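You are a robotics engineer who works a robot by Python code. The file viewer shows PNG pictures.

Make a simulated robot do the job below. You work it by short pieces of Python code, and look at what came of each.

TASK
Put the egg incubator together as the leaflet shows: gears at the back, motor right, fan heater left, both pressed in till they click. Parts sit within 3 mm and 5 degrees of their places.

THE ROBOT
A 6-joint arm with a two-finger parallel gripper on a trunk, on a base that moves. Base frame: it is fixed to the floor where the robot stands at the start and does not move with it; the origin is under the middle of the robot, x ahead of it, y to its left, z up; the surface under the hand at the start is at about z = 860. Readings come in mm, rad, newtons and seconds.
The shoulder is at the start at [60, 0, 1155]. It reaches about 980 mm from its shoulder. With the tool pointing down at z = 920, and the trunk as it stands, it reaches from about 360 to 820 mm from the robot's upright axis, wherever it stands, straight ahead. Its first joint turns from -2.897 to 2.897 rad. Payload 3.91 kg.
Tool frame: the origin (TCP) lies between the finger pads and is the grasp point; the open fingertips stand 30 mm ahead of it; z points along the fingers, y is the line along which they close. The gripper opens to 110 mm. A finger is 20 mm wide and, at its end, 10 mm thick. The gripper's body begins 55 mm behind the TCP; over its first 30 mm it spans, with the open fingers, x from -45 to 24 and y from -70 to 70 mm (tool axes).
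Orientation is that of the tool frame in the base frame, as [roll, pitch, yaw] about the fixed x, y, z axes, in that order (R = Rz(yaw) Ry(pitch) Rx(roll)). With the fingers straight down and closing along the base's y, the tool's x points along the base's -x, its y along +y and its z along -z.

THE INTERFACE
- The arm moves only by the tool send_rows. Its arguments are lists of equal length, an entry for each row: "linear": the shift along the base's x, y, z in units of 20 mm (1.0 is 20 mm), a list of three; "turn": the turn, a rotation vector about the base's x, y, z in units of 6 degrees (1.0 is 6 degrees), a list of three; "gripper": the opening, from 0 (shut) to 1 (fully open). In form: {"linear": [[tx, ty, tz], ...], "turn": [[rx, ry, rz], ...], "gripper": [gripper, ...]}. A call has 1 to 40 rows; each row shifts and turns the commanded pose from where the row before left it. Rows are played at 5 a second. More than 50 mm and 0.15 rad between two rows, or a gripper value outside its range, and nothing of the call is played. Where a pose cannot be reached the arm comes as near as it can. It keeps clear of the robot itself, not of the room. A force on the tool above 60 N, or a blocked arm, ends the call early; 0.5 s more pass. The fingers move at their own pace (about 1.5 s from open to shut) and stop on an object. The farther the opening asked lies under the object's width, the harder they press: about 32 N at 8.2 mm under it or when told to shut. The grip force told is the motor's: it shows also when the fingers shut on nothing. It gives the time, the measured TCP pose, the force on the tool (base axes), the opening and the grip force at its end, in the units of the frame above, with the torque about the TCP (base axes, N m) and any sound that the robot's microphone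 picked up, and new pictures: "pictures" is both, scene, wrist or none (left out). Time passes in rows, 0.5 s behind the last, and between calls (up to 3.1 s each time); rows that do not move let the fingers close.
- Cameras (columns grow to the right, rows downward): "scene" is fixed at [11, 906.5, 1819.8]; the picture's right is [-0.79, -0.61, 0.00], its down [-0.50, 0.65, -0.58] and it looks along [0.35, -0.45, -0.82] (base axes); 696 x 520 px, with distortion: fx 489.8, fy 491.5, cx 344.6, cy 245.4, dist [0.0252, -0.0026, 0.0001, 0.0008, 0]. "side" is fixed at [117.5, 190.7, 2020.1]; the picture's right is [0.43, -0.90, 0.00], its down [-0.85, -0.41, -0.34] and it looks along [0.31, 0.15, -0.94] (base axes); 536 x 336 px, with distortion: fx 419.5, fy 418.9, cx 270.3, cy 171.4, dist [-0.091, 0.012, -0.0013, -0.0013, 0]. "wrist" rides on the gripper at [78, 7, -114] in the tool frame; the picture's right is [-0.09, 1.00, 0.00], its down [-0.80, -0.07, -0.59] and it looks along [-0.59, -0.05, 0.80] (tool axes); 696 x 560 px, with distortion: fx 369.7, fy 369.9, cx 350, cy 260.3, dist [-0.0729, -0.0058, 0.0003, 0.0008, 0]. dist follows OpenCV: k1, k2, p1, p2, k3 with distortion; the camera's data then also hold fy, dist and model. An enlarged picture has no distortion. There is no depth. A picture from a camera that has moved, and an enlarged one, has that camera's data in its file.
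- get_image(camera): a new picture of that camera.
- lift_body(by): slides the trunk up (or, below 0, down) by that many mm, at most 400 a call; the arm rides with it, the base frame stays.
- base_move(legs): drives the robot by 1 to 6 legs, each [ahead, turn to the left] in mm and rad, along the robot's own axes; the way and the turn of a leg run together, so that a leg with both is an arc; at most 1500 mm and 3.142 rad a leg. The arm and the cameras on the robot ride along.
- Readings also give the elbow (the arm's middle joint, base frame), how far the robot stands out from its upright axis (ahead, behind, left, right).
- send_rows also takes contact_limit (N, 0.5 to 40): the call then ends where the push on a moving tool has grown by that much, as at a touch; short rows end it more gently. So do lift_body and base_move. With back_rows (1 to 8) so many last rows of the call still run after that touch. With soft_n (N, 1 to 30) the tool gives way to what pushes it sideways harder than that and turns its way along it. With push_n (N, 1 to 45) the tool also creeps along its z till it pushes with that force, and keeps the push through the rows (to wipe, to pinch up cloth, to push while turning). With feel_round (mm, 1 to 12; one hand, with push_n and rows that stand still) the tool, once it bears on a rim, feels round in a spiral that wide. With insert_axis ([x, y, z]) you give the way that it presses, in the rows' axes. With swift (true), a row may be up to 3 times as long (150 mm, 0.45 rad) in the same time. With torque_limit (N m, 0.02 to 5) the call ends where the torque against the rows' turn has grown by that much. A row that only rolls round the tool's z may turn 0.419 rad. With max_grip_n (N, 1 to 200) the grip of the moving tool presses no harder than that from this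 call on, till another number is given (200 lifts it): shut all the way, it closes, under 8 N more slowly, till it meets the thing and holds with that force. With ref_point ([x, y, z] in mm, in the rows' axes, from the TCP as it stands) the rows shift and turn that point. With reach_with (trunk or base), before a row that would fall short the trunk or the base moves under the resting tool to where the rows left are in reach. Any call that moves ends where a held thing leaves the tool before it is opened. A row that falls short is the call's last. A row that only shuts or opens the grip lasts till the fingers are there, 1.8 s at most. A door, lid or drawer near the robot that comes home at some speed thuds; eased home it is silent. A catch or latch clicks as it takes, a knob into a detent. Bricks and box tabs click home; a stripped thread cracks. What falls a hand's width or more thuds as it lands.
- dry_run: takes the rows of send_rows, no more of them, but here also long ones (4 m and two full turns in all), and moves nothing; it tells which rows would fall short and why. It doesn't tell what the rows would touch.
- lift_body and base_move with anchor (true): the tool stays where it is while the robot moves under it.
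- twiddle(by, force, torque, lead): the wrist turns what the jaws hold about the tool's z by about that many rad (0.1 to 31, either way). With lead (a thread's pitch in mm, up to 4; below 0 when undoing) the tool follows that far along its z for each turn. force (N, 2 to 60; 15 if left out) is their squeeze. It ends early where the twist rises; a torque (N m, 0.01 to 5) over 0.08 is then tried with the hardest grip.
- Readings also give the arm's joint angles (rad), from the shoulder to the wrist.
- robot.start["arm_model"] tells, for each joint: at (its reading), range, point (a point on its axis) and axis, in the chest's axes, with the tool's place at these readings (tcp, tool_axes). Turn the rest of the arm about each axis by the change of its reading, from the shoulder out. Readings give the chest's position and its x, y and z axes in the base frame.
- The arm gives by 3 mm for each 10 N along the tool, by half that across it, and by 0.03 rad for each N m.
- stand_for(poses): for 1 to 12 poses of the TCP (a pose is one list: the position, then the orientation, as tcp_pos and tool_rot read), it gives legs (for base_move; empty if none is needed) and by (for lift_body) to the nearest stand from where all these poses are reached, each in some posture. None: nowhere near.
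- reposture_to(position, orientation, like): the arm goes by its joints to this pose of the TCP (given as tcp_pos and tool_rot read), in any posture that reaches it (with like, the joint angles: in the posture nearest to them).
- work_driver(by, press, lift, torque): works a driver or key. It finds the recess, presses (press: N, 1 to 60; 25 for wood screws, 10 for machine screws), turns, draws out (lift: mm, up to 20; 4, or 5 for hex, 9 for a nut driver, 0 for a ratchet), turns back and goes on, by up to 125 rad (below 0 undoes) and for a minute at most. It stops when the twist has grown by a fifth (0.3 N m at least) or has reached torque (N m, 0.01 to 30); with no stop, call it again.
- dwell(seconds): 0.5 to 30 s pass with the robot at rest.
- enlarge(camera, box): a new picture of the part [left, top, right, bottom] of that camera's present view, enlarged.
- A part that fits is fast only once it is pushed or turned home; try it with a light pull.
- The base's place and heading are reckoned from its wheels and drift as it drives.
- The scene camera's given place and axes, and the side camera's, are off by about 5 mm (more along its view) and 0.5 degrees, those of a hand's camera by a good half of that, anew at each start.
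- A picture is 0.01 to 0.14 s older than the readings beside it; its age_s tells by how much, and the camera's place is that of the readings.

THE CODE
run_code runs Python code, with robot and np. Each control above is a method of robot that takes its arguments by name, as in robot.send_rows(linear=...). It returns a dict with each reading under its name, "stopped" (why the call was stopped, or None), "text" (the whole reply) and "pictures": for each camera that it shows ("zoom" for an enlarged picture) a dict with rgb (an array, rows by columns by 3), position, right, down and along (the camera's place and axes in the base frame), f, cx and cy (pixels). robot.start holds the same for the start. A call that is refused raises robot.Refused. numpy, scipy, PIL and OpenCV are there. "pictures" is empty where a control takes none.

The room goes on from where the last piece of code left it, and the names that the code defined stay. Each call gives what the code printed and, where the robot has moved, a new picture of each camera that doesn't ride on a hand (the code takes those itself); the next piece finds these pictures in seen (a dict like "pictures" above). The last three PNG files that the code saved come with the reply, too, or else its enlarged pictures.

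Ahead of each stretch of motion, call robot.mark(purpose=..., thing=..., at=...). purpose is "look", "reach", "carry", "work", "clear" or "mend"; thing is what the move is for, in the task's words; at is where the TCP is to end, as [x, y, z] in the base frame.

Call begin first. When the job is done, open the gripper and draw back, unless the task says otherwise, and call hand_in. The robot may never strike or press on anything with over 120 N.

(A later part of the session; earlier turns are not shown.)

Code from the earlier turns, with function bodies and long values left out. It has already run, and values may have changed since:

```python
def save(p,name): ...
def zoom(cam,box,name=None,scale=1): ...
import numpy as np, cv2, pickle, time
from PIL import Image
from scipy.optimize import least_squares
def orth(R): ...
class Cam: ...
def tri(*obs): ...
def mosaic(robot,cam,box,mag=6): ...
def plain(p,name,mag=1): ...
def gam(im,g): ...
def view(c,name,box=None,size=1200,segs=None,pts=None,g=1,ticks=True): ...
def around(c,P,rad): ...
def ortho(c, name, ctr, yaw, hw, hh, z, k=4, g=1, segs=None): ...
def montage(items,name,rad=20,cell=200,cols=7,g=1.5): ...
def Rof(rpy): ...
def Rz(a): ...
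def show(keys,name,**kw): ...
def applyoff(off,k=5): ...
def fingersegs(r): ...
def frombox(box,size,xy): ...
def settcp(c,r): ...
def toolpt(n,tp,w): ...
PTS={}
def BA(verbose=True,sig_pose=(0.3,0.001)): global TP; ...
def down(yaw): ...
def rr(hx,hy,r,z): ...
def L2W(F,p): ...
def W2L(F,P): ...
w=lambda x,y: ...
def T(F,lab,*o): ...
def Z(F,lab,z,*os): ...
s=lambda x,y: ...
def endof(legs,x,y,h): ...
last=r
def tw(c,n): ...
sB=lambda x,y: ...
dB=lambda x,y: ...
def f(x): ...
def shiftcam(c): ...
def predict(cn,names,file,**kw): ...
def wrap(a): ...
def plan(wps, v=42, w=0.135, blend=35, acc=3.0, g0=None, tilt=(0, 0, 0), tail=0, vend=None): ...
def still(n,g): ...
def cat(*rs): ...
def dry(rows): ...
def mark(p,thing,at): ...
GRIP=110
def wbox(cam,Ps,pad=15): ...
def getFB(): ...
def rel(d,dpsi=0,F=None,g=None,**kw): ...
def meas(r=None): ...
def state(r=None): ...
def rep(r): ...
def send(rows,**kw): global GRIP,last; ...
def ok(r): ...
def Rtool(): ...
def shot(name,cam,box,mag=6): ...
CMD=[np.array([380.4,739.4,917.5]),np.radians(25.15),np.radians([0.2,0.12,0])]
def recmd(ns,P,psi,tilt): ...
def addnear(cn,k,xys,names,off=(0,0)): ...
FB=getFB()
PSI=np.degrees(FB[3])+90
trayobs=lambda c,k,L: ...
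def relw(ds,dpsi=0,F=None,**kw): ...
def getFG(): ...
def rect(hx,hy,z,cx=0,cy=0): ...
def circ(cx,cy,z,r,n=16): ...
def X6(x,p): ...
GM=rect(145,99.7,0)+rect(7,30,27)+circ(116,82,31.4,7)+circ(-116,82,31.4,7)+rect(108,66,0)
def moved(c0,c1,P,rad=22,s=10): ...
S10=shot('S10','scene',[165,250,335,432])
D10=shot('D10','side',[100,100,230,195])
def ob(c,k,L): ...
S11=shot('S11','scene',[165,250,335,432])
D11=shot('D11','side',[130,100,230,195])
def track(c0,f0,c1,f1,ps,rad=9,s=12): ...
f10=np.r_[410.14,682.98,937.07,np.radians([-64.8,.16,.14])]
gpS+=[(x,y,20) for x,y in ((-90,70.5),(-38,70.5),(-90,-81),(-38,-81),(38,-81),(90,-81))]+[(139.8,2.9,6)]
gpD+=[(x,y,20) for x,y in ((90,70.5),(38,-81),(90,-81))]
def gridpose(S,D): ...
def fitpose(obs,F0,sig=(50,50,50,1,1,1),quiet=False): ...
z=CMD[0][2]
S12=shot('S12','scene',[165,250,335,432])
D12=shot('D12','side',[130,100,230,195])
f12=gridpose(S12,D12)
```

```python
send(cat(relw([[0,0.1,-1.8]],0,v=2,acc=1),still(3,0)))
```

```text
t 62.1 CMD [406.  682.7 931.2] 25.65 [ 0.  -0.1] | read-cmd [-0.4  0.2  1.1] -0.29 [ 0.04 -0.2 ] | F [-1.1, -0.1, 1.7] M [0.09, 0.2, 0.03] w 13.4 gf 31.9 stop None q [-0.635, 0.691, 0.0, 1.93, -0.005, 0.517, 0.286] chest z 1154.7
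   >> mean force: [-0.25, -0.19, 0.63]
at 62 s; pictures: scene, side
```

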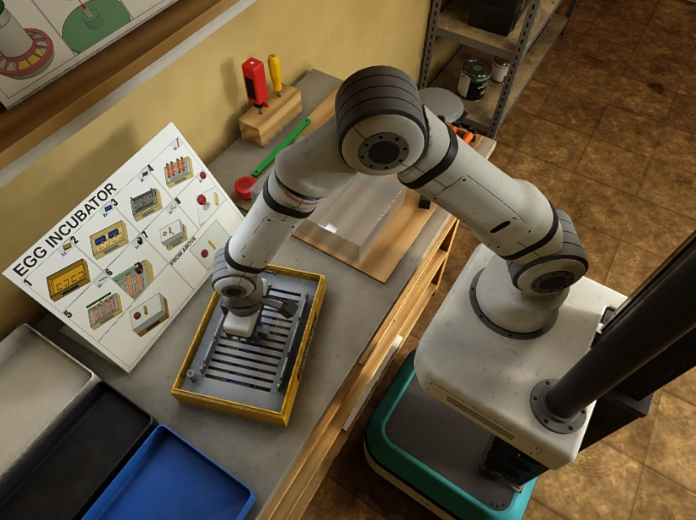

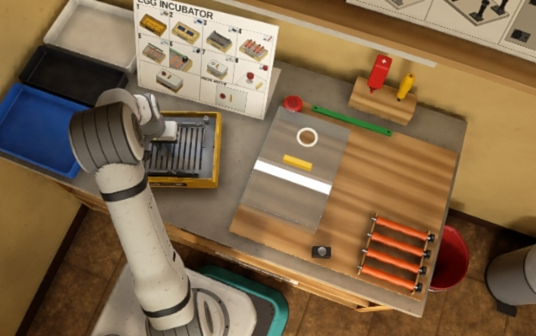

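```python
CMD[1]-=np.radians(0.25);CMD[2]=np.radians([0.2,-0.12,0])
v=PTS['r1']-PTS['r4'];aR=np.arctan2(v[1],v[0])-np.pi/2;RC=[PTS['r%d'%i]+84.4*np.array([np.cos(aR),np.sin(aR),0]) for i in (1,2,3,4)];aRd=np.degrees(aR);print(RC,aRd)
P=state()[0];mark('clear','grid',[P[0],P[1],1020])
ok(send(still(1,36)))
def toroller(i,z):
    P=state()[0];Q=RC[i]
    return plan([(P[0],P[1],P[2]+35,np.degrees(CMD[1]),GRIP),(P[0],P[1],1030),(Q[0],Q[1],1020,None,36),(Q[0],Q[1],965,aRd),(Q[0],Q[1],z)],blend=[0,40,45,0],tilt=np.radians([0.1,0,0]))
rows=toroller(0,940);dry(rows);mark('reach','first roller',[*RC[0][:2],905.5]);ok(send(rows))
W13=shot('W13','wrist',[0,0,696,325],mag=3)
ortho(W13,'a.png',CMD[0],CMD[1],100,62,885.6,k=6,g=1.5)
S13=shot('S13','scene',[165,250,335,432]);D13=shot('D13','side',[100,100,230,195])
def gridpose(S,D,g):
    o=track(S10,f10,S,g,gpS,s=6)+track(D10,f10,D,g,gpD,s=6);f=fitpose(o,g);print(len(o),W2L(FB,f[:3]),np.degrees(f[3]-FB[3]));return f
FGp=gridpose(S13,D13,f12);view(D13,'b.png',size=1200,g=1.3,segs=X6(FGp,GM));
```

```text
[array([496.565, -19.93 , 885.819]), array([449.915, -25.064, 885.777]), array([403.23 , -30.152, 885.827]), array([356.22 , -35.484, 885.795])] -83.67596150909174
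t 62.9 CMD [406.  682.7 931.2] 25.40 [ 0.2  -0.12] | read-cmd [ 0.2  0.9 -0.8] -0.04 [-0.16 -0.18] | F [-0.2, 0.1, 0.0] M [0.01, 0.0, -0.01] w 35.5 gf 0.0 stop None q [-0.635, 0.695, 0.0, 1.93, -0.005, 0.515, 0.286] chest z 1154.7
   >> mean force: [-0.1, 0.16, 0.84]
25 rows: every row is in reach
t 68.4 CMD [496.6 -19.9 940. ] -83.68 [0.1 0. ] | read-cmd [-0.4  0.6 -1.4] 0.33 [-0.06  0.67] | F [0.5, 0.0, 0.6] M [0.0, -0.03, 0.01] w 35.5 gf 0.0 stop None q [0.759, 0.838, 0.0, 1.574, -0.009, 0.738, 0.792] chest z 1154.7
cam read-cmd [ 3.1  0.2 -1. ] [0.06 0.56 0.3 ]
fit [407.73 683.04 897.8 ] [-64.6    0.11   0.12] res med 0.2 max 0.7
15 [ 0.352 -0.752 39.9  ] -0.021069770113291884
at 68 s; pictures: scene, side, a.png, b.png
```

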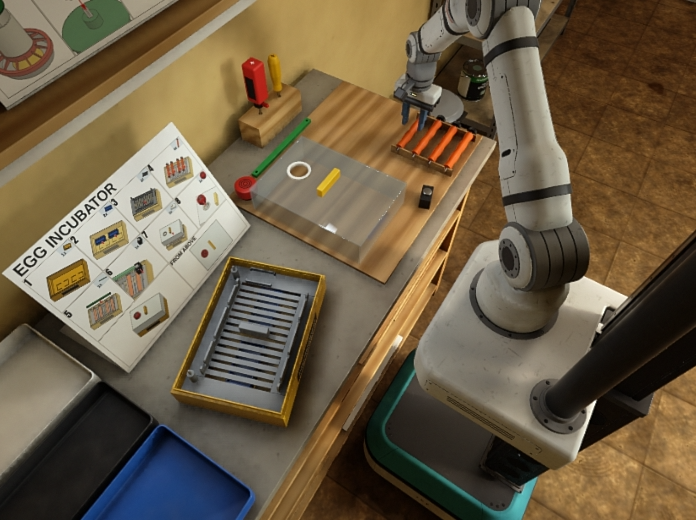

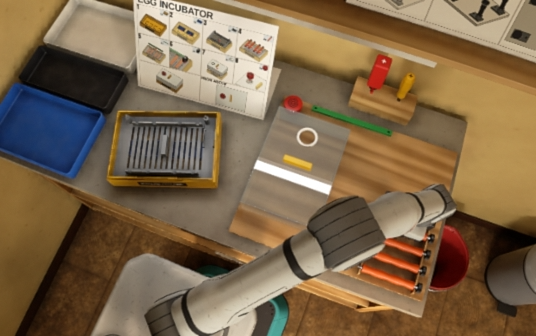

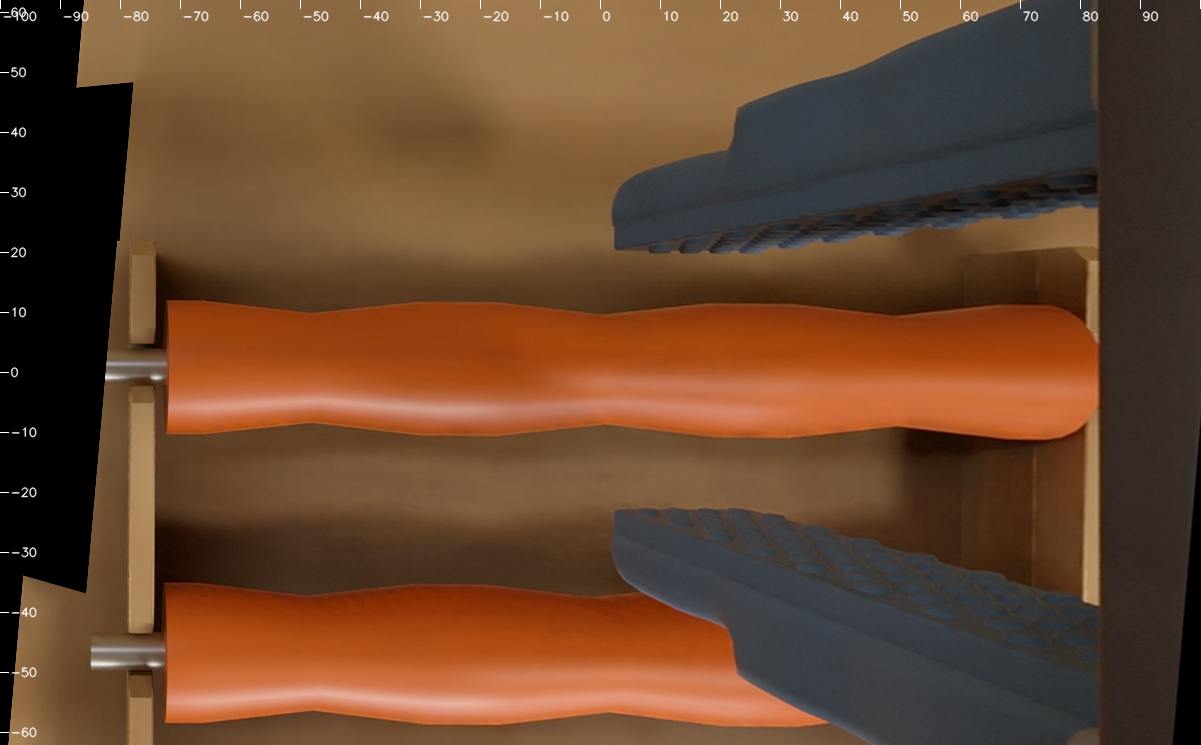

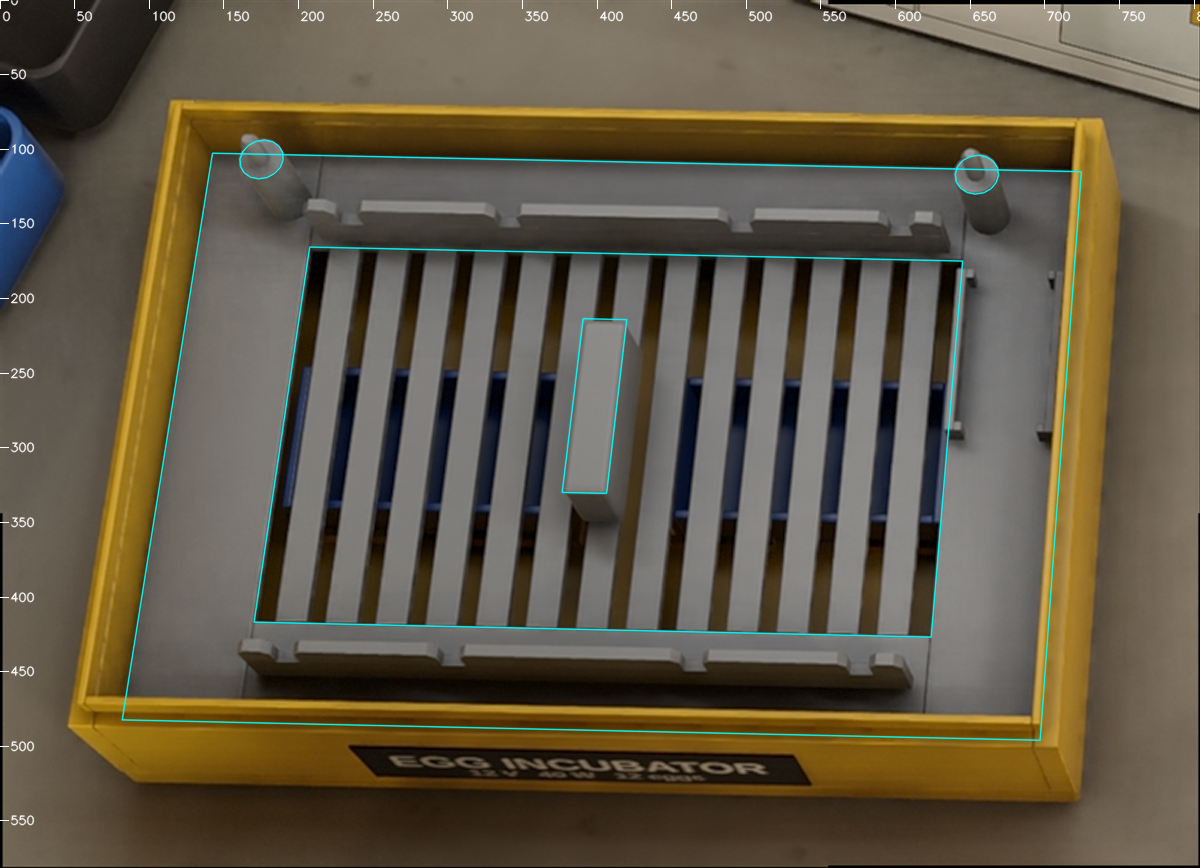

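```python
FGp=[*FGp[:4]]
SLX=[-90.2,-38.1,38.1,90.2]
def rollercarry(i,dx,dy,dpsi,off=(0,0,0),name=''):
    P,psi,t=state();d=Rz(psi)@[dx,dy,0];a=np.degrees(psi)+dpsi
    ok(send(cat(plan([(P[0]+d[0],P[1]+d[1],905.5,a,GRIP)],v=18,acc=2,tilt=t),still(1,GRIP),still(1,0))))
    assert 15<last['gripper_width']<24
    P=state()[0];Q=L2W(FGp,[SLX[i]+off[0],-5.2+off[1],0])
    rows=plan([(P[0],P[1],935,a),(P[0],P[1],1020),(Q[0],Q[1],1015,PSI+off[2]),(Q[0],Q[1],955)],blend=[0,40,30],tilt=np.radians([.2,0,0]))
    mark('carry',name+' roller',[Q[0],Q[1],936.5]);ok(send(rows))
    W=shot('Wr','wrist',[116,0,580,325],mag=3);ortho(W,'a.png',CMD[0],CMD[1],95,40,FGp[2]+23.8,k=7,g=1.5);ortho(W,'b.png',CMD[0],CMD[1],95,20,CMD[0][2]-20,k=7,g=1.5)
    S=shot('Sr','scene',wbox('scene',[Q+[0,0,35]],3));view(S,'c.png',size=800,g=1.3)
rollercarry(0,0,0.2,-0.3,(-0.3,-0.4,-0.05),'first')
```

```text
t 70.2 CMD [496.8 -19.9 905.5] -83.98 [0.1 0. ] | read-cmd [ 0.8  1.  -1.5] 0.06 [0.05 0.74] | F [0.0, 0.1, -0.7] M [-0.04, -0.01, -0.02] w 19.7 gf 31.6 stop None q [0.759, 0.902, 0.0, 1.562, -0.009, 0.688, 0.801] chest z 1154.7
   >> mean force: [0.02, -0.24, 0.21]
t 76.0 CMD [363.9 762.4 955. ] 25.37 [0.2 0. ] | read-cmd [-2.8  0.3 -0.3] -0.07 [-0.42 -0.42] | F [-0.2, -0.4, 0.5] M [0.01, 0.01, -0.04] w 19.7 gf 32.0 stop None q [-0.808, 0.689, 0.0, 1.836, -0.014, 0.616, 0.466] chest z 1154.7
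cam read-cmd [-1.5  1.2 -1.5] [-0.51 -0.31 -0.06]
at 76 s; pictures: scene, side, a.png, b.png, c.png
```

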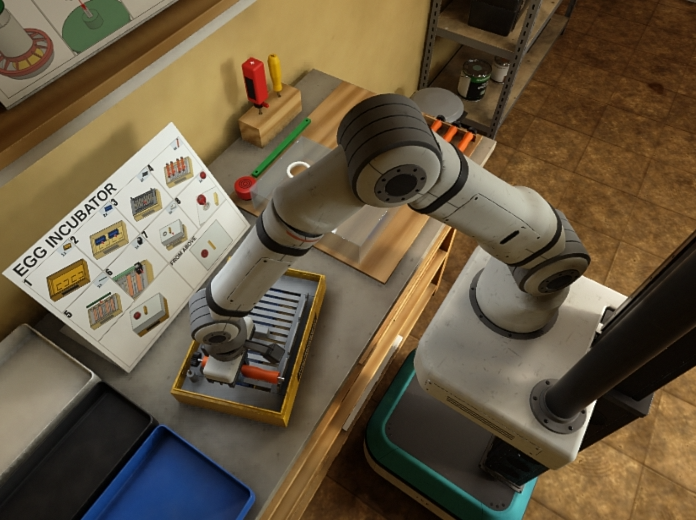

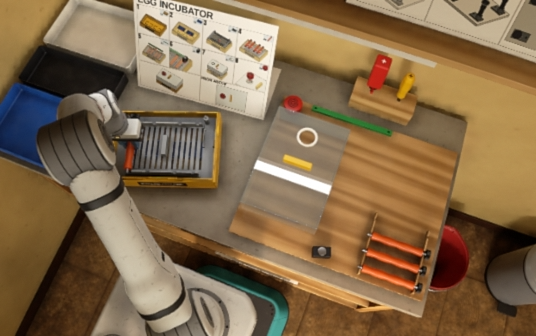

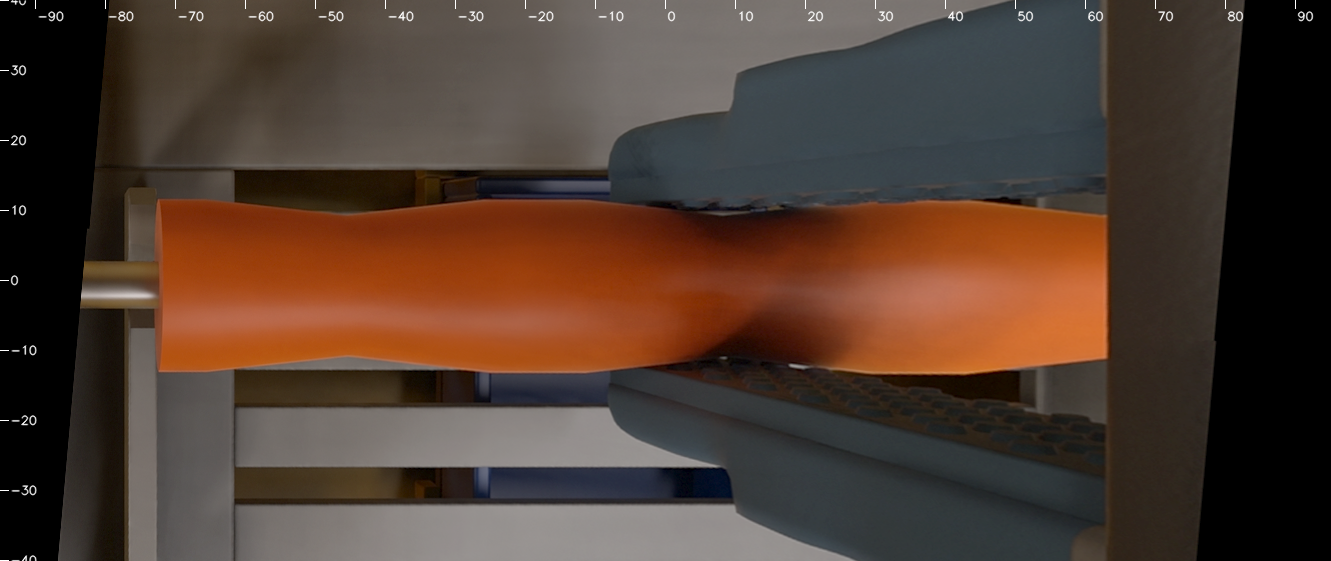

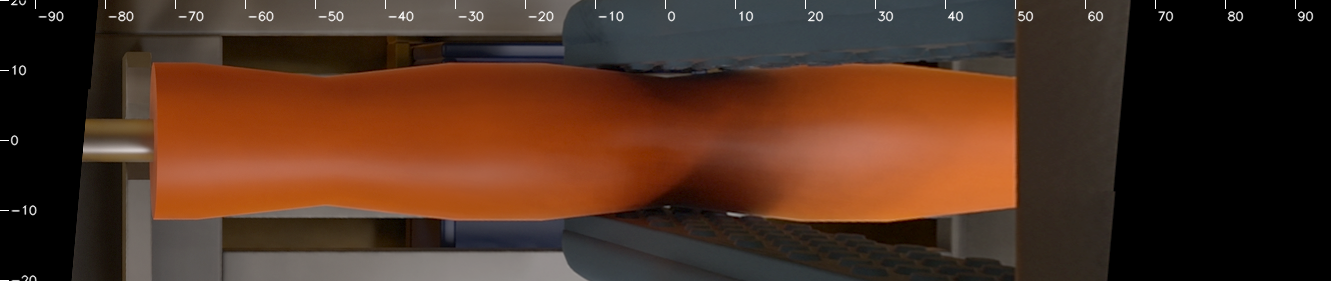

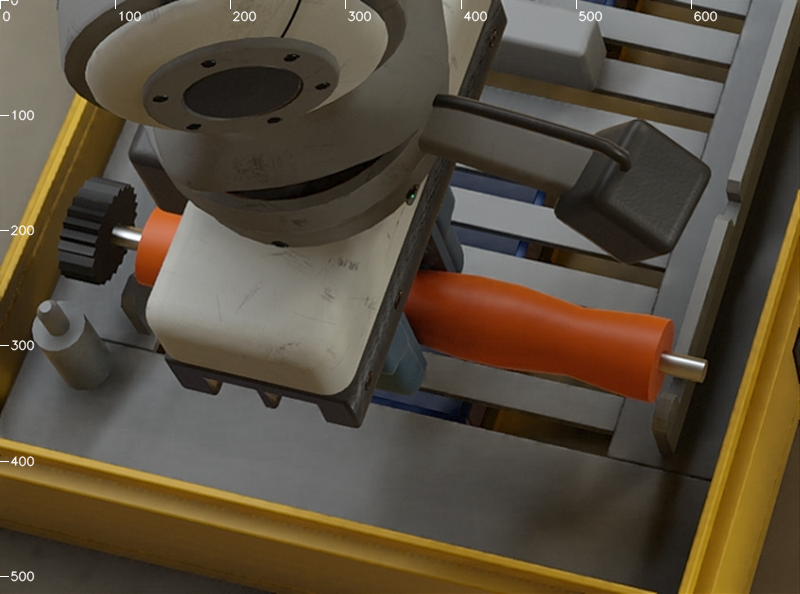

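```python
CMD[2]=CMD[2]+np.radians([-0.28,-0.28,0])
def rollerset(dx,dy,dpsi=0,dz=-18.8):
    r=send(cat(relw([[dx,dy,-2],[dx,dy,dz]],dpsi,v=4,blend=1),still(3,0)),contact_limit=8)
    W=shot('Wr','wrist',[232,0,464,325],mag=3);ortho(W,'a.png',CMD[0],CMD[1],95,25,FGp[2]+23.8,k=6,g=1.5)
    S=shot('Sr','scene',wbox('scene',[CMD[0]-[0,0,15]],3));view(S,'c.png',size=800,g=1.3)
rollerset(0.9,1.9)
```

```text
t 78.2 CMD [366.  762.4 936.2] 25.37 [-0.08 -0.28] | read-cmd [-1.9  0.9 -1.5] -0.07 [-0.14 -0.14] | F [-0.2, -0.1, -0.7] M [-0.01, -0.01, 0.0] w 19.7 gf 32.4 stop None q [-0.803, 0.73, 0.0, 1.827, -0.014, 0.585, 0.461] chest z 1154.7
   >> mean force: [0.27, -0.24, -0.69]
cam read-cmd [ 0.4  0.1 -1.7] [-0.16 -0.03 -0.04]
at 78 s; pictures: scene, side, a.png, c.png
```

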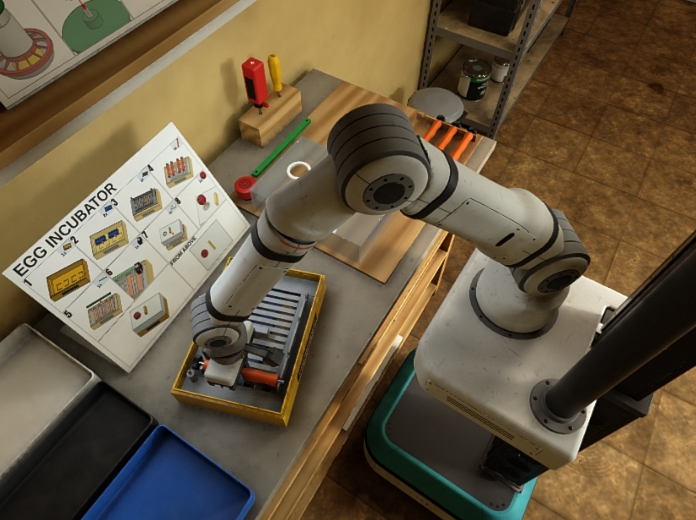

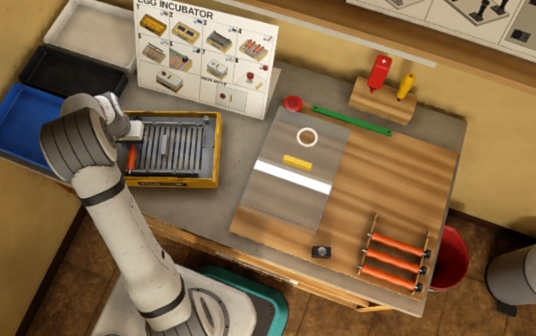

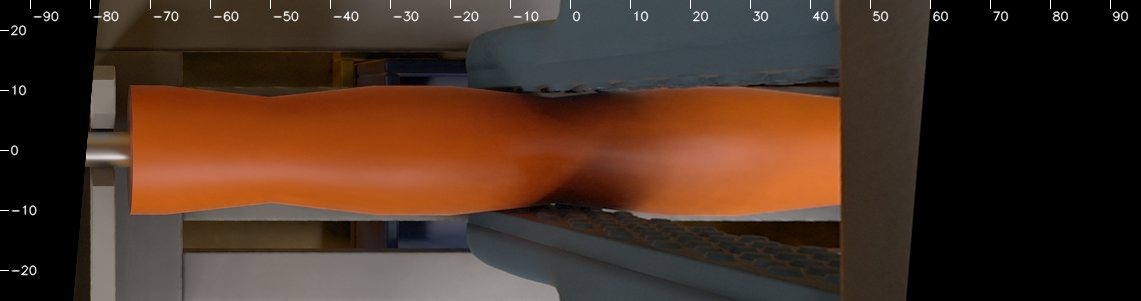

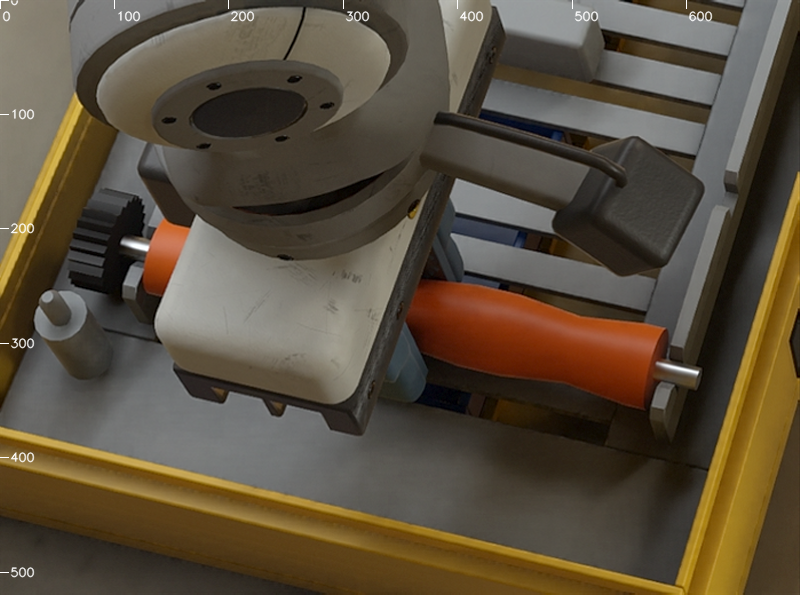

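```python
def nextroller(i,prev,name,dz=0):
    P=state()[0];mark('clear',prev+' roller',[P[0],P[1],1020])
    ok(send(cat(rel([0,-0.2,dz],acc=1),still(1,35)) if dz else still(1,35)))
    rows=toroller(i,940);mark('reach',name+' roller',[*RC[i][:2],905.5]);ok(send(rows))
    W=shot('Wr','wrist',[232,0,464,325],mag=3);ortho(W,'a.png',CMD[0],CMD[1],95,25,885.6,k=6,g=1.5)
    S=shot('Sr','scene',[165,250,335,432],mag=4);view(S,'b.png',size=700,g=1.3)
nextroller(1,'first','second',-1.0)
```

```text
t 79.1 CMD [365.8 762.3 935.2] 25.37 [-0.08 -0.28] | read-cmd [-1.  -0.  -1.2] -0.07 [-0.14 -0.14] | F [-0.2, 0.2, 0.2] M [0.0, -0.02, -0.02] w 34.8 gf 0.1 stop None q [-0.805, 0.733, 0.0, 1.826, -0.014, 0.583, 0.463] chest z 1154.7
t 85.0 CMD [449.9 -25.1 940. ] -83.68 [ 0.1 -0. ] | read-cmd [-2.3 -0.4 -1. ] 0.10 [ 0.42 -0.03] | F [0.4, 0.2, 0.1] M [0.01, 0.0, 0.03] w 34.8 gf 0.1 stop None q [0.826, 0.777, 0.0, 1.707, 0.009, 0.663, 0.717] chest z 1154.7
cam read-cmd [-1.6 -0.8 -1.9] [0.38 0.03 0.07]
at 85 s; pictures: scene, side, a.png, b.png
```

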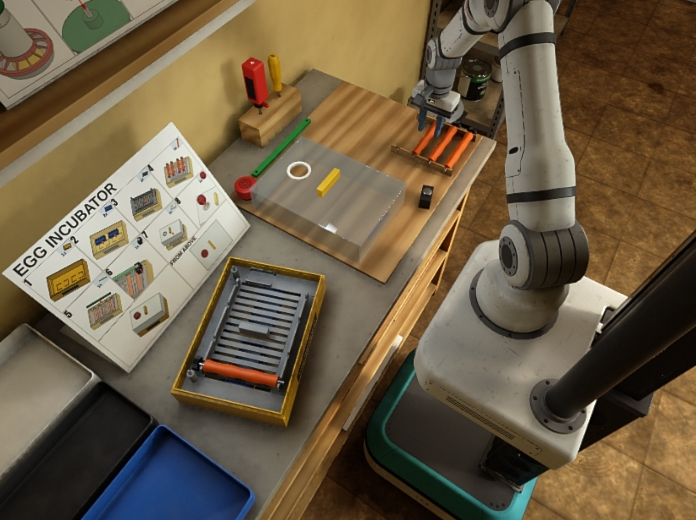

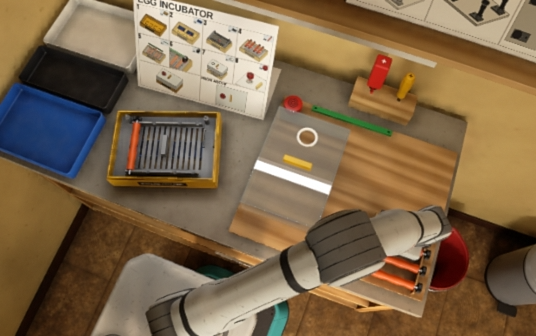

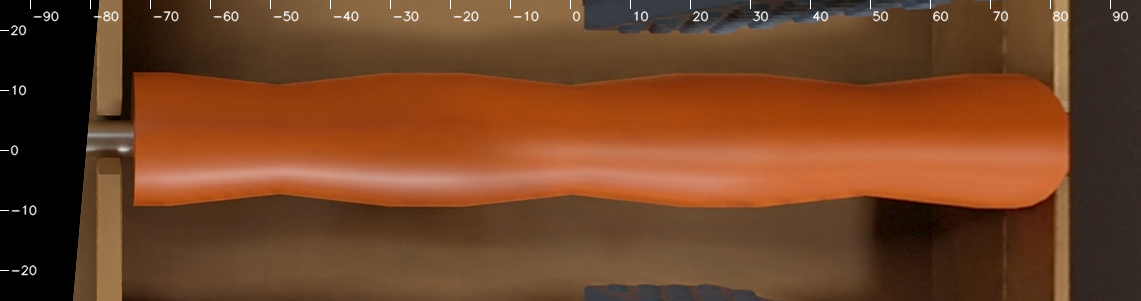

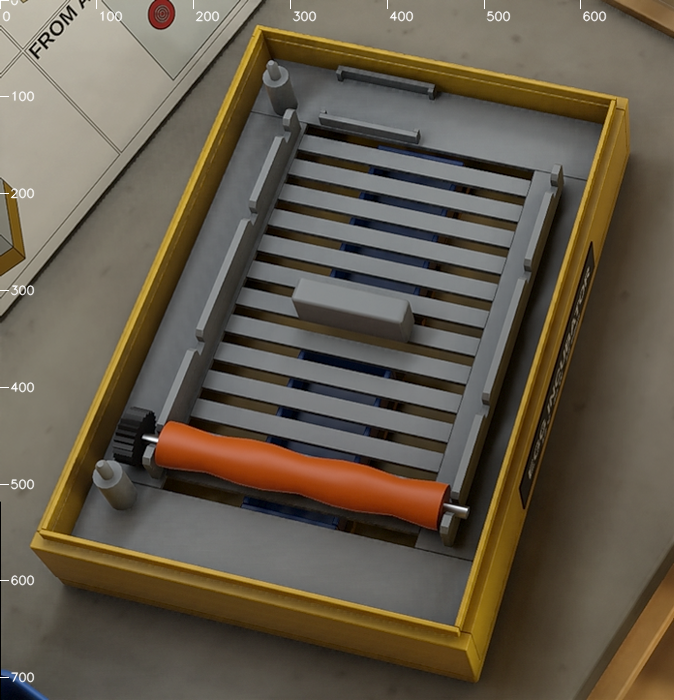

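```python
def rollercarry(i,dx,dy,dpsi,off=(0,0,0),name='',dt=(0,0)):
    P,psi,t=state();d=Rz(psi)@[dx,dy,0];a=np.degrees(psi)+dpsi
    ok(send(cat(plan([(P[0]+d[0],P[1]+d[1],906,a,GRIP)],v=18,acc=2,tilt=t+np.radians([*dt,0])),still(1,GRIP),still(1,0))))
    assert 15<last['gripper_width']<24
    P=state()[0];Q=L2W(FGp,[SLX[i]+off[0],-5.2+off[1],0])
    rows=plan([(P[0],P[1],935,a),(P[0],P[1],1020),(Q[0],Q[1],1015,PSI+off[2]),(Q[0],Q[1],955.5)],blend=[0,40,30],tilt=np.radians([.1,0,0]))
    mark('carry',name+' roller',[Q[0],Q[1],936.5]);ok(send(rows))
    W=shot('Wr','wrist',[232,0,464,325],mag=3);a=ortho(W,None,CMD[0],CMD[1],90,22,FGp[2]+23.8,k=7,g=1.8);b=ortho(W,None,CMD[0],CMD[1],90,15,CMD[0][2]-20,k=7,g=1.5);Image.fromarray(np.vstack([a,b])).save('a.png')
    S=shot('Sr','scene',wbox('scene',[Q+[0,0,35]],3));view(S,'c.png',size=700,g=1.3)
rollercarry(1,-0.3,1.7,-0.15,(0.2,0.6,-0.05),'second',(-0.2,0))
```

```text
t 86.8 CMD [451.6 -24.6 906. ] -83.83 [-0.1 -0. ] | read-cmd [-1.4 -1.  -0.1] 0.25 [ 0.07 -0.27] | F [0.6, -0.6, 0.4] M [-0.01, -0.01, -0.02] w 20.3 gf 31.3 stop None q [0.82, 0.836, 0.0, 1.703, 0.005, 0.599, 0.724] chest z 1154.7
   >> mean force: [-0.19, 0.42, 0.13]
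t 92.5 CMD [387.3 715.3 955.5] 25.37 [ 0.1 -0. ] | read-cmd [-0.  -0.  -1.7] -0.18 [-0.04  0.22] | F [-0.6, -0.2, -0.5] M [-0.01, -0.01, -0.01] w 20.3 gf 32.1 stop None q [-0.707, 0.661, 0.0, 1.897, 0.007, 0.586, 0.351] chest z 1154.7
cam read-cmd [ 1.   0.9 -2. ] [-0.06  0.3  -0.17]
at 93 s; pictures: scene, side, a.png, c.png
```

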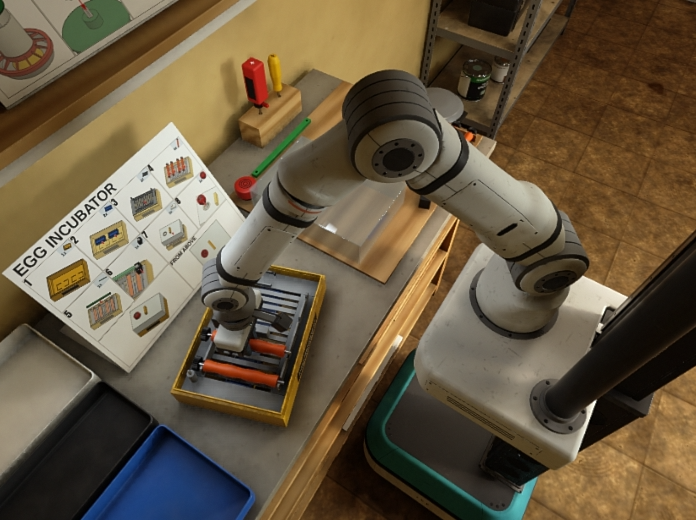

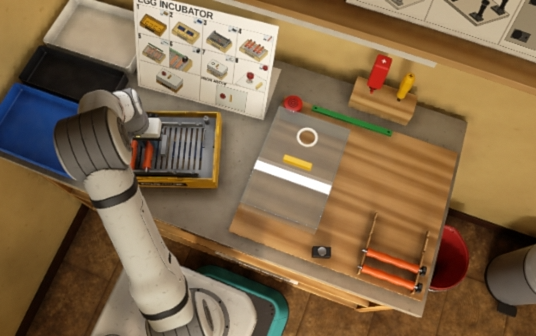

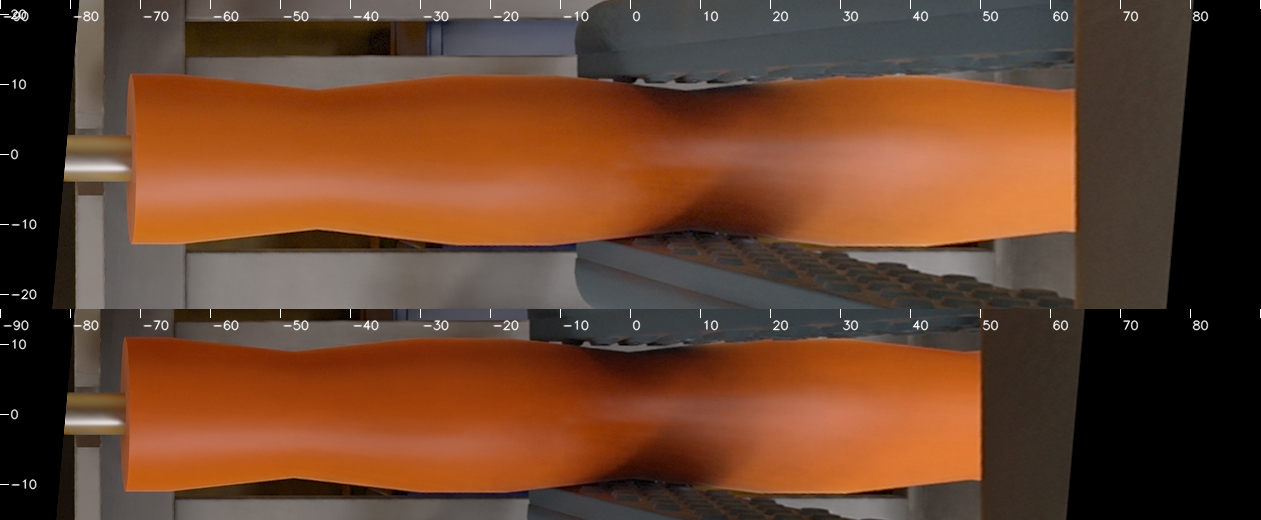

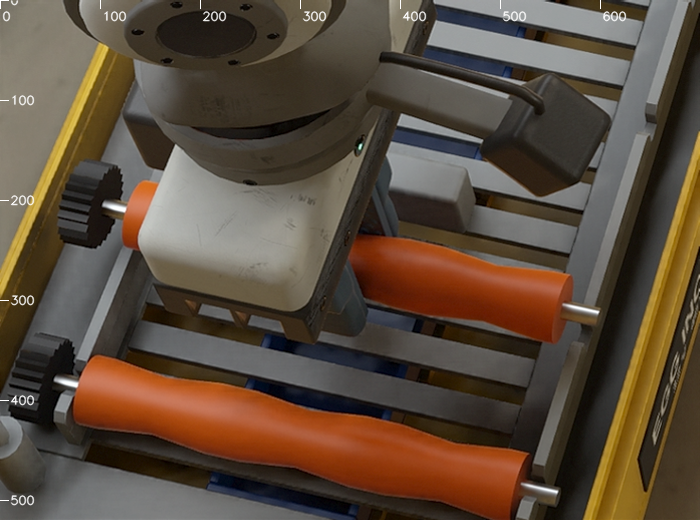

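```python
def rollerset(dx,dy,dpsi=0,dz=-19.8):
    r=send(cat(relw([[dx,dy,-2],[dx,dy,dz]],dpsi,v=4,blend=1),still(2,0)),contact_limit=8)
    W=shot('Wr','wrist',[232,0,464,187],mag=3);ortho(W,'a.png',CMD[0]+Rz(CMD[1])@[-60,0,0],CMD[1],35,18,FGp[2]+23.8,k=6,g=1.8)
    S=shot('Sr','scene',wbox('scene',[CMD[0]-[0,0,15]],3));view(S,'c.png',size=700,g=1.3)
rollerset(0.1,-1.1,0.1)
```

```text
t 94.5 CMD [386.4 714.7 935.7] 25.47 [ 0.1 -0. ] | read-cmd [-1.7 -0.  -1.2] 0.17 [-0.07  0.14] | F [-0.1, 0.0, 1.0] M [0.02, -0.07, 0.01] w 20.3 gf 32.7 stop None q [-0.707, 0.696, 0.0, 1.902, 0.005, 0.545, 0.344] chest z 1154.7
   >> mean force: [0.04, 0.18, 0.57]
cam read-cmd [ 0.3  0.1 -1. ] [0.01 0.21 0.07]
at 95 s; pictures: scene, side, a.png, c.png
```

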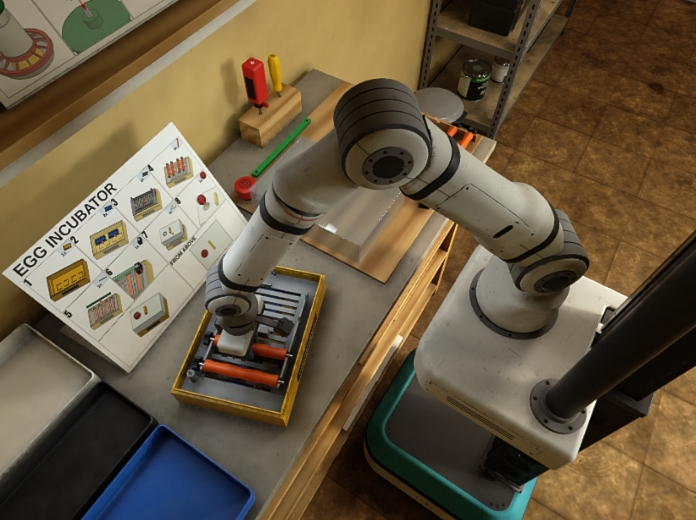

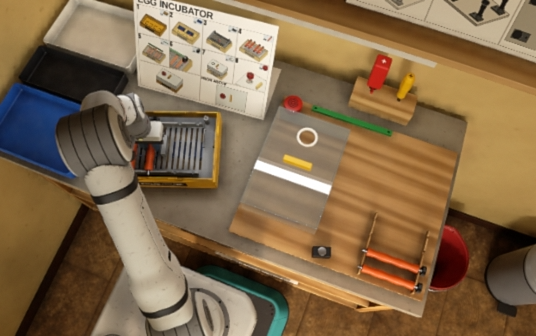

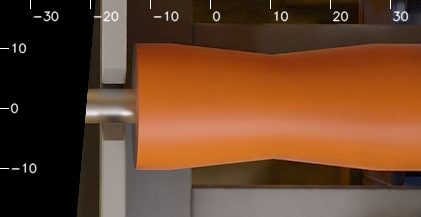

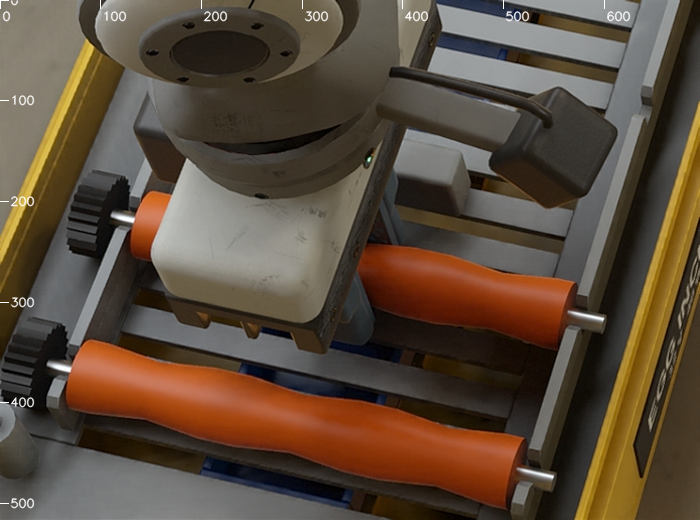

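```python
def nextroller(i,prev,name):
    P=state()[0];mark('clear',prev+' roller',[P[0],P[1],1020])
    ok(send(still(1,30)))
    rows=toroller(i,940);mark('reach',name+' roller',[*RC[i][:2],906]);ok(send(rows))
    W=shot('Wr','wrist',[232,0,464,325],mag=3);ortho(W,'a.png',CMD[0],CMD[1],95,25,885.9,k=6,g=1.5)
for i in (2,3): RC[i]=RC[i]+[1,0,0]
nextroller(2,'second','third')
```

```text
t 95.3 CMD [386.4 714.7 935.7] 25.47 [ 0.1 -0. ] | read-cmd [-1.6  0.1 -1.4] 0.17 [-0.12  0.25] | F [-0.4, 0.1, -0.8] M [0.02, -0.01, -0.03] w 29.8 gf 0.2 stop None q [-0.707, 0.698, 0.0, 1.901, 0.005, 0.545, 0.344] chest z 1154.7
   >> mean force: [-0.28, -0.44, 0.27]
t 101.0 CMD [404.2 -30.2 940. ] -83.68 [ 0.1 -0. ] | read-cmd [-1.   0.9 -0.5] 0.28 [0.11 0.17] | F [0.0, -0.8, -0.8] M [0.01, 0.02, 0.0] w 35.7 gf 0.2 stop None q [0.883, 0.726, 0.0, 1.82, -0.002, 0.6, 0.663] chest z 1154.7
cam read-cmd [ 0.1  1.2 -0.9] [0.05 0.14 0.32]
at 101 s; pictures: scene, side, a.png
```

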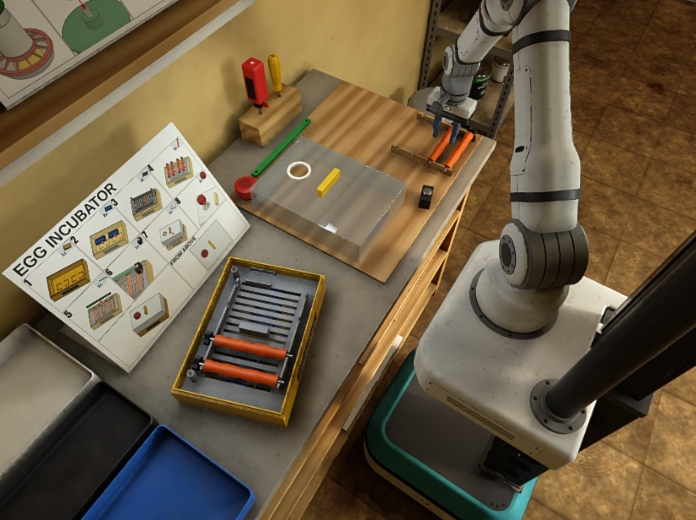

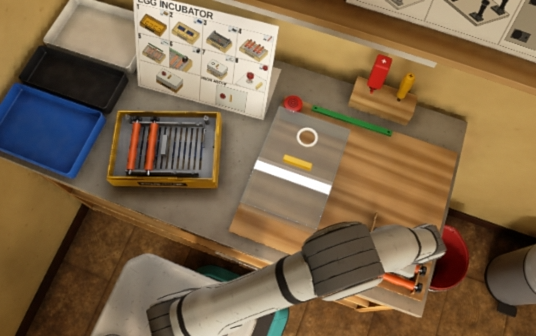

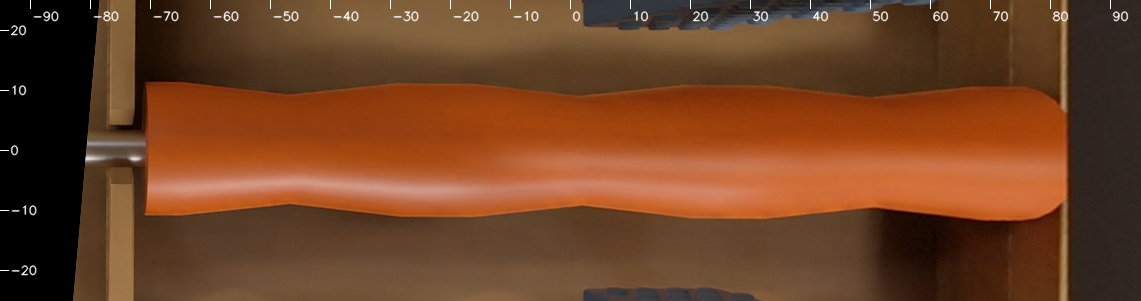

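```python
rollercarry(2,1.6,-0.1,-0.33,(0.2,0.0,0),'third')
```

```text
t 102.8 CMD [404.3 -31.8 906. ] -84.01 [ 0.1 -0. ] | read-cmd [ 0.4  0.6 -1.4] 0.21 [0.05 0.22] | F [-0.3, -0.1, -0.4] M [0.0, 0.01, -0.03] w 20.0 gf 32.5 stop None q [0.885, 0.796, 0.0, 1.806, -0.003, 0.543, 0.672] chest z 1154.7
   >> mean force: [0.31, 0.28, 0.04]
t 108.2 CMD [419.5 646.2 955.5] 25.42 [0.1 0. ] | read-cmd [-1.   0.9 -0.5] -0.29 [-0.3   0.35] | F [0.2, -0.1, -1.1] M [0.02, 0.01, 0.01] w 20.0 gf 32.0 stop None q [-0.565, 0.627, 0.0, 1.969, -0.002, 0.553, 0.216] chest z 1154.7
cam read-cmd [0.3 2.9 0.6] [-0.43  0.35 -0.28]
at 108 s; pictures: scene, side, a.png, c.png
```

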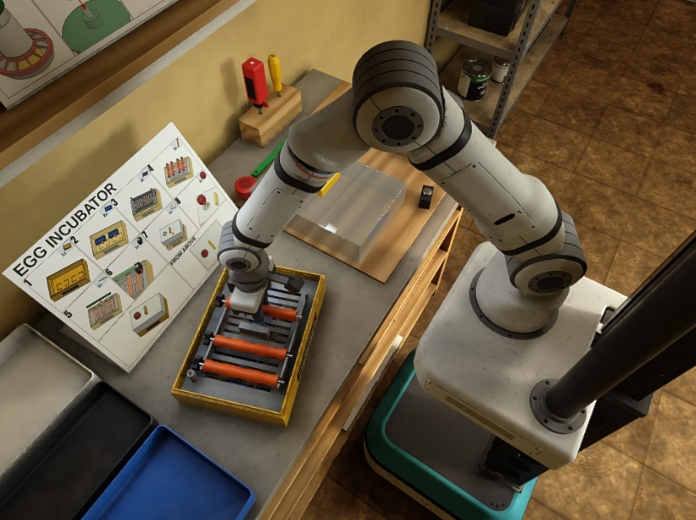

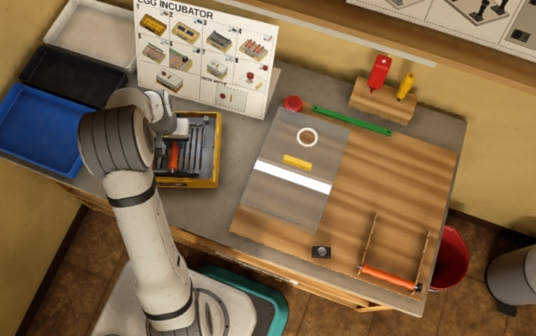

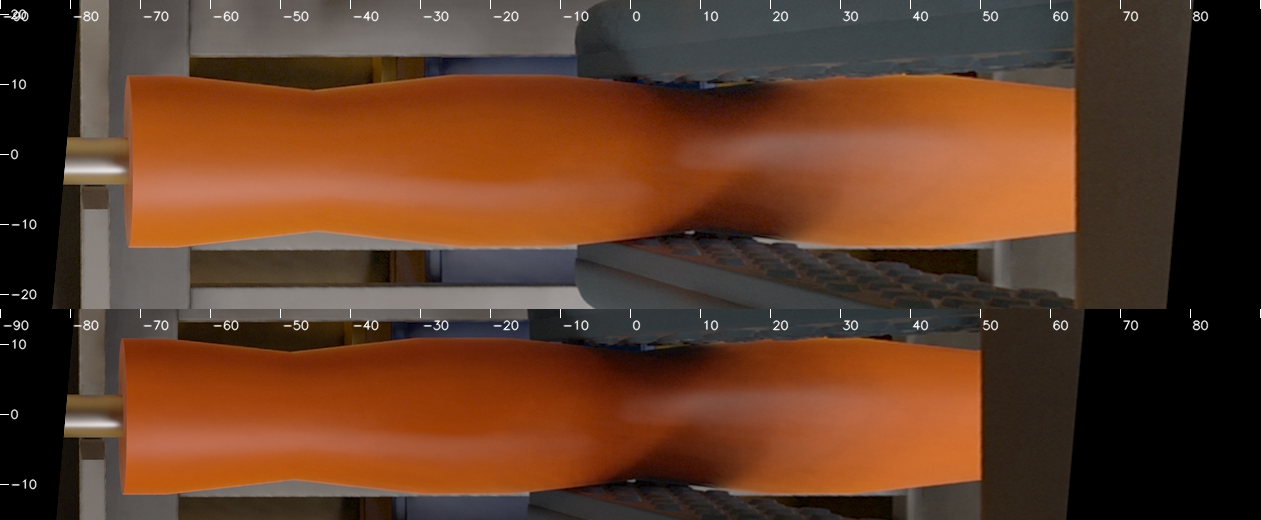

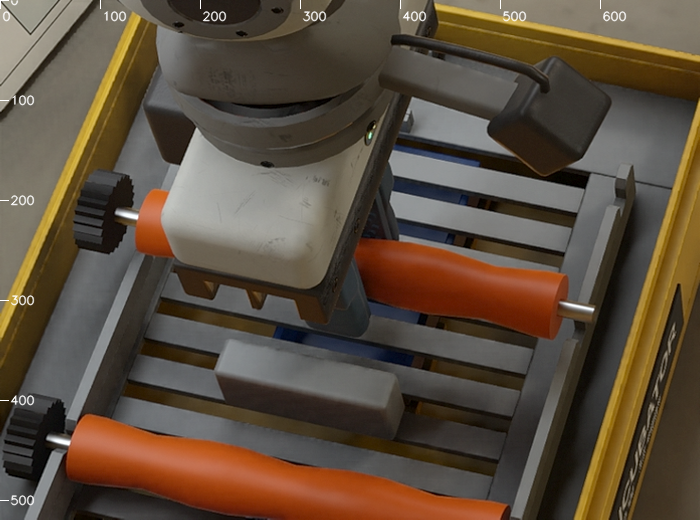

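```python
rollerset(1.7,-0.1,0.0,-20.2)
```

```text
t 110.1 CMD [420.1 644.6 935.3] 25.42 [0.1 0. ] | read-cmd [-2.   0.4 -1.9] -0.12 [-0.3   0.35] | F [0.1, 0.3, 0.0] M [0.0, 0.02, 0.0] w 20.0 gf 32.0 stop None q [-0.56, 0.668, 0.0, 1.972, -0.002, 0.504, 0.213] chest z 1154.7
   >> mean force: [-0.27, 0.0, 0.06]
cam read-cmd [-0.3  2.1 -1.3] [-0.36  0.38 -0.22]
at 110 s; pictures: scene, side, a.png, c.png
```

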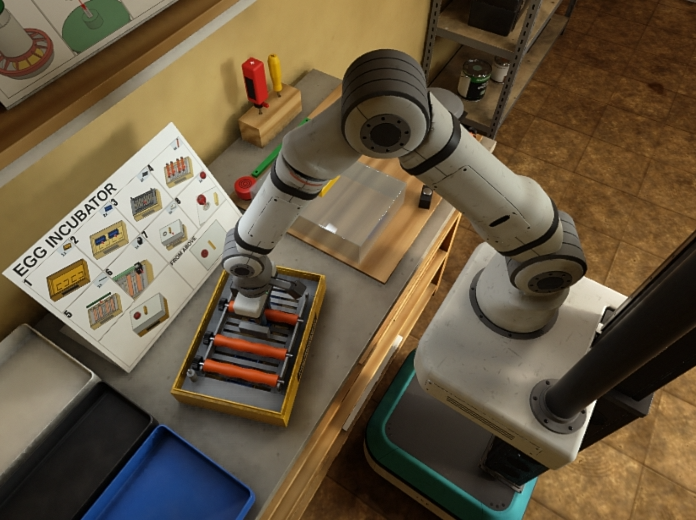

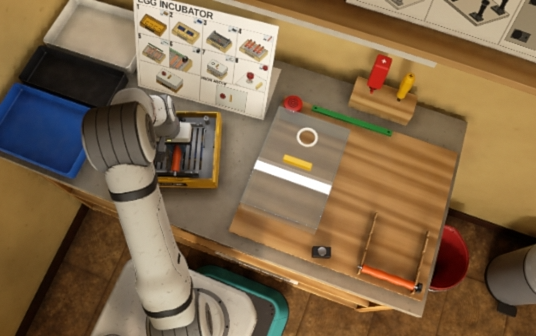

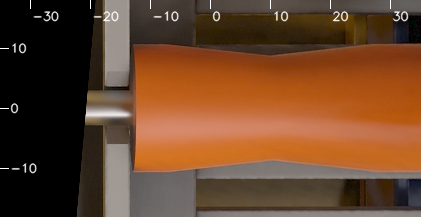

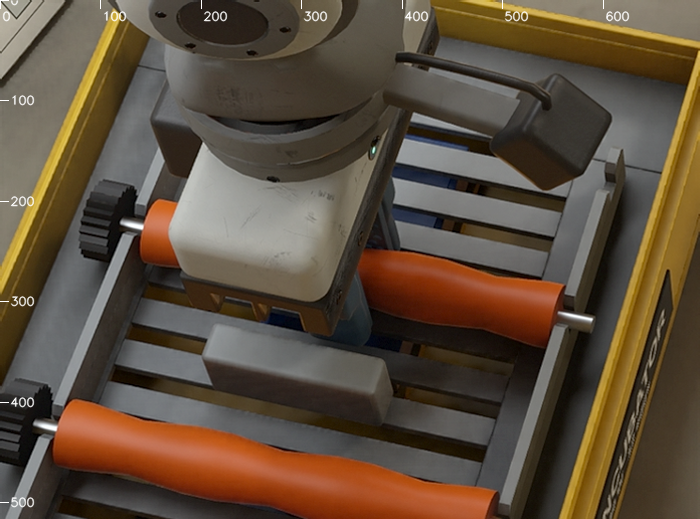

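```python
nextroller(3,'third','fourth')
```

```text
t 110.9 CMD [420.1 644.6 935.3] 25.42 [0.1 0. ] | read-cmd [-1.8  0.4 -2.2] -0.12 [-0.3   0.35] | F [-1.3, 0.0, -0.5] M [-0.03, 0.0, 0.0] w 30.3 gf 0.0 stop None q [-0.56, 0.67, 0.0, 1.972, -0.002, 0.504, 0.213] chest z 1154.7
   >> mean force: [-0.29, -0.19, -0.21]
t 116.4 CMD [357.2 -35.5 940. ] -83.68 [ 0.1 -0. ] | read-cmd [-2.9  1.5 -2.7] 0.10 [ 0.13 -0.01] | F [-0.4, -0.5, -0.5] M [-0.01, 0.03, 0.0] w 35.8 gf 0.0 stop None q [0.962, 0.682, 0.0, 1.92, 0.005, 0.543, 0.581] chest z 1154.7
cam read-cmd [-1.8  1.3 -2.9] [ 0.28 -0.04  0.09]
at 116 s; pictures: scene, side, a.png
```

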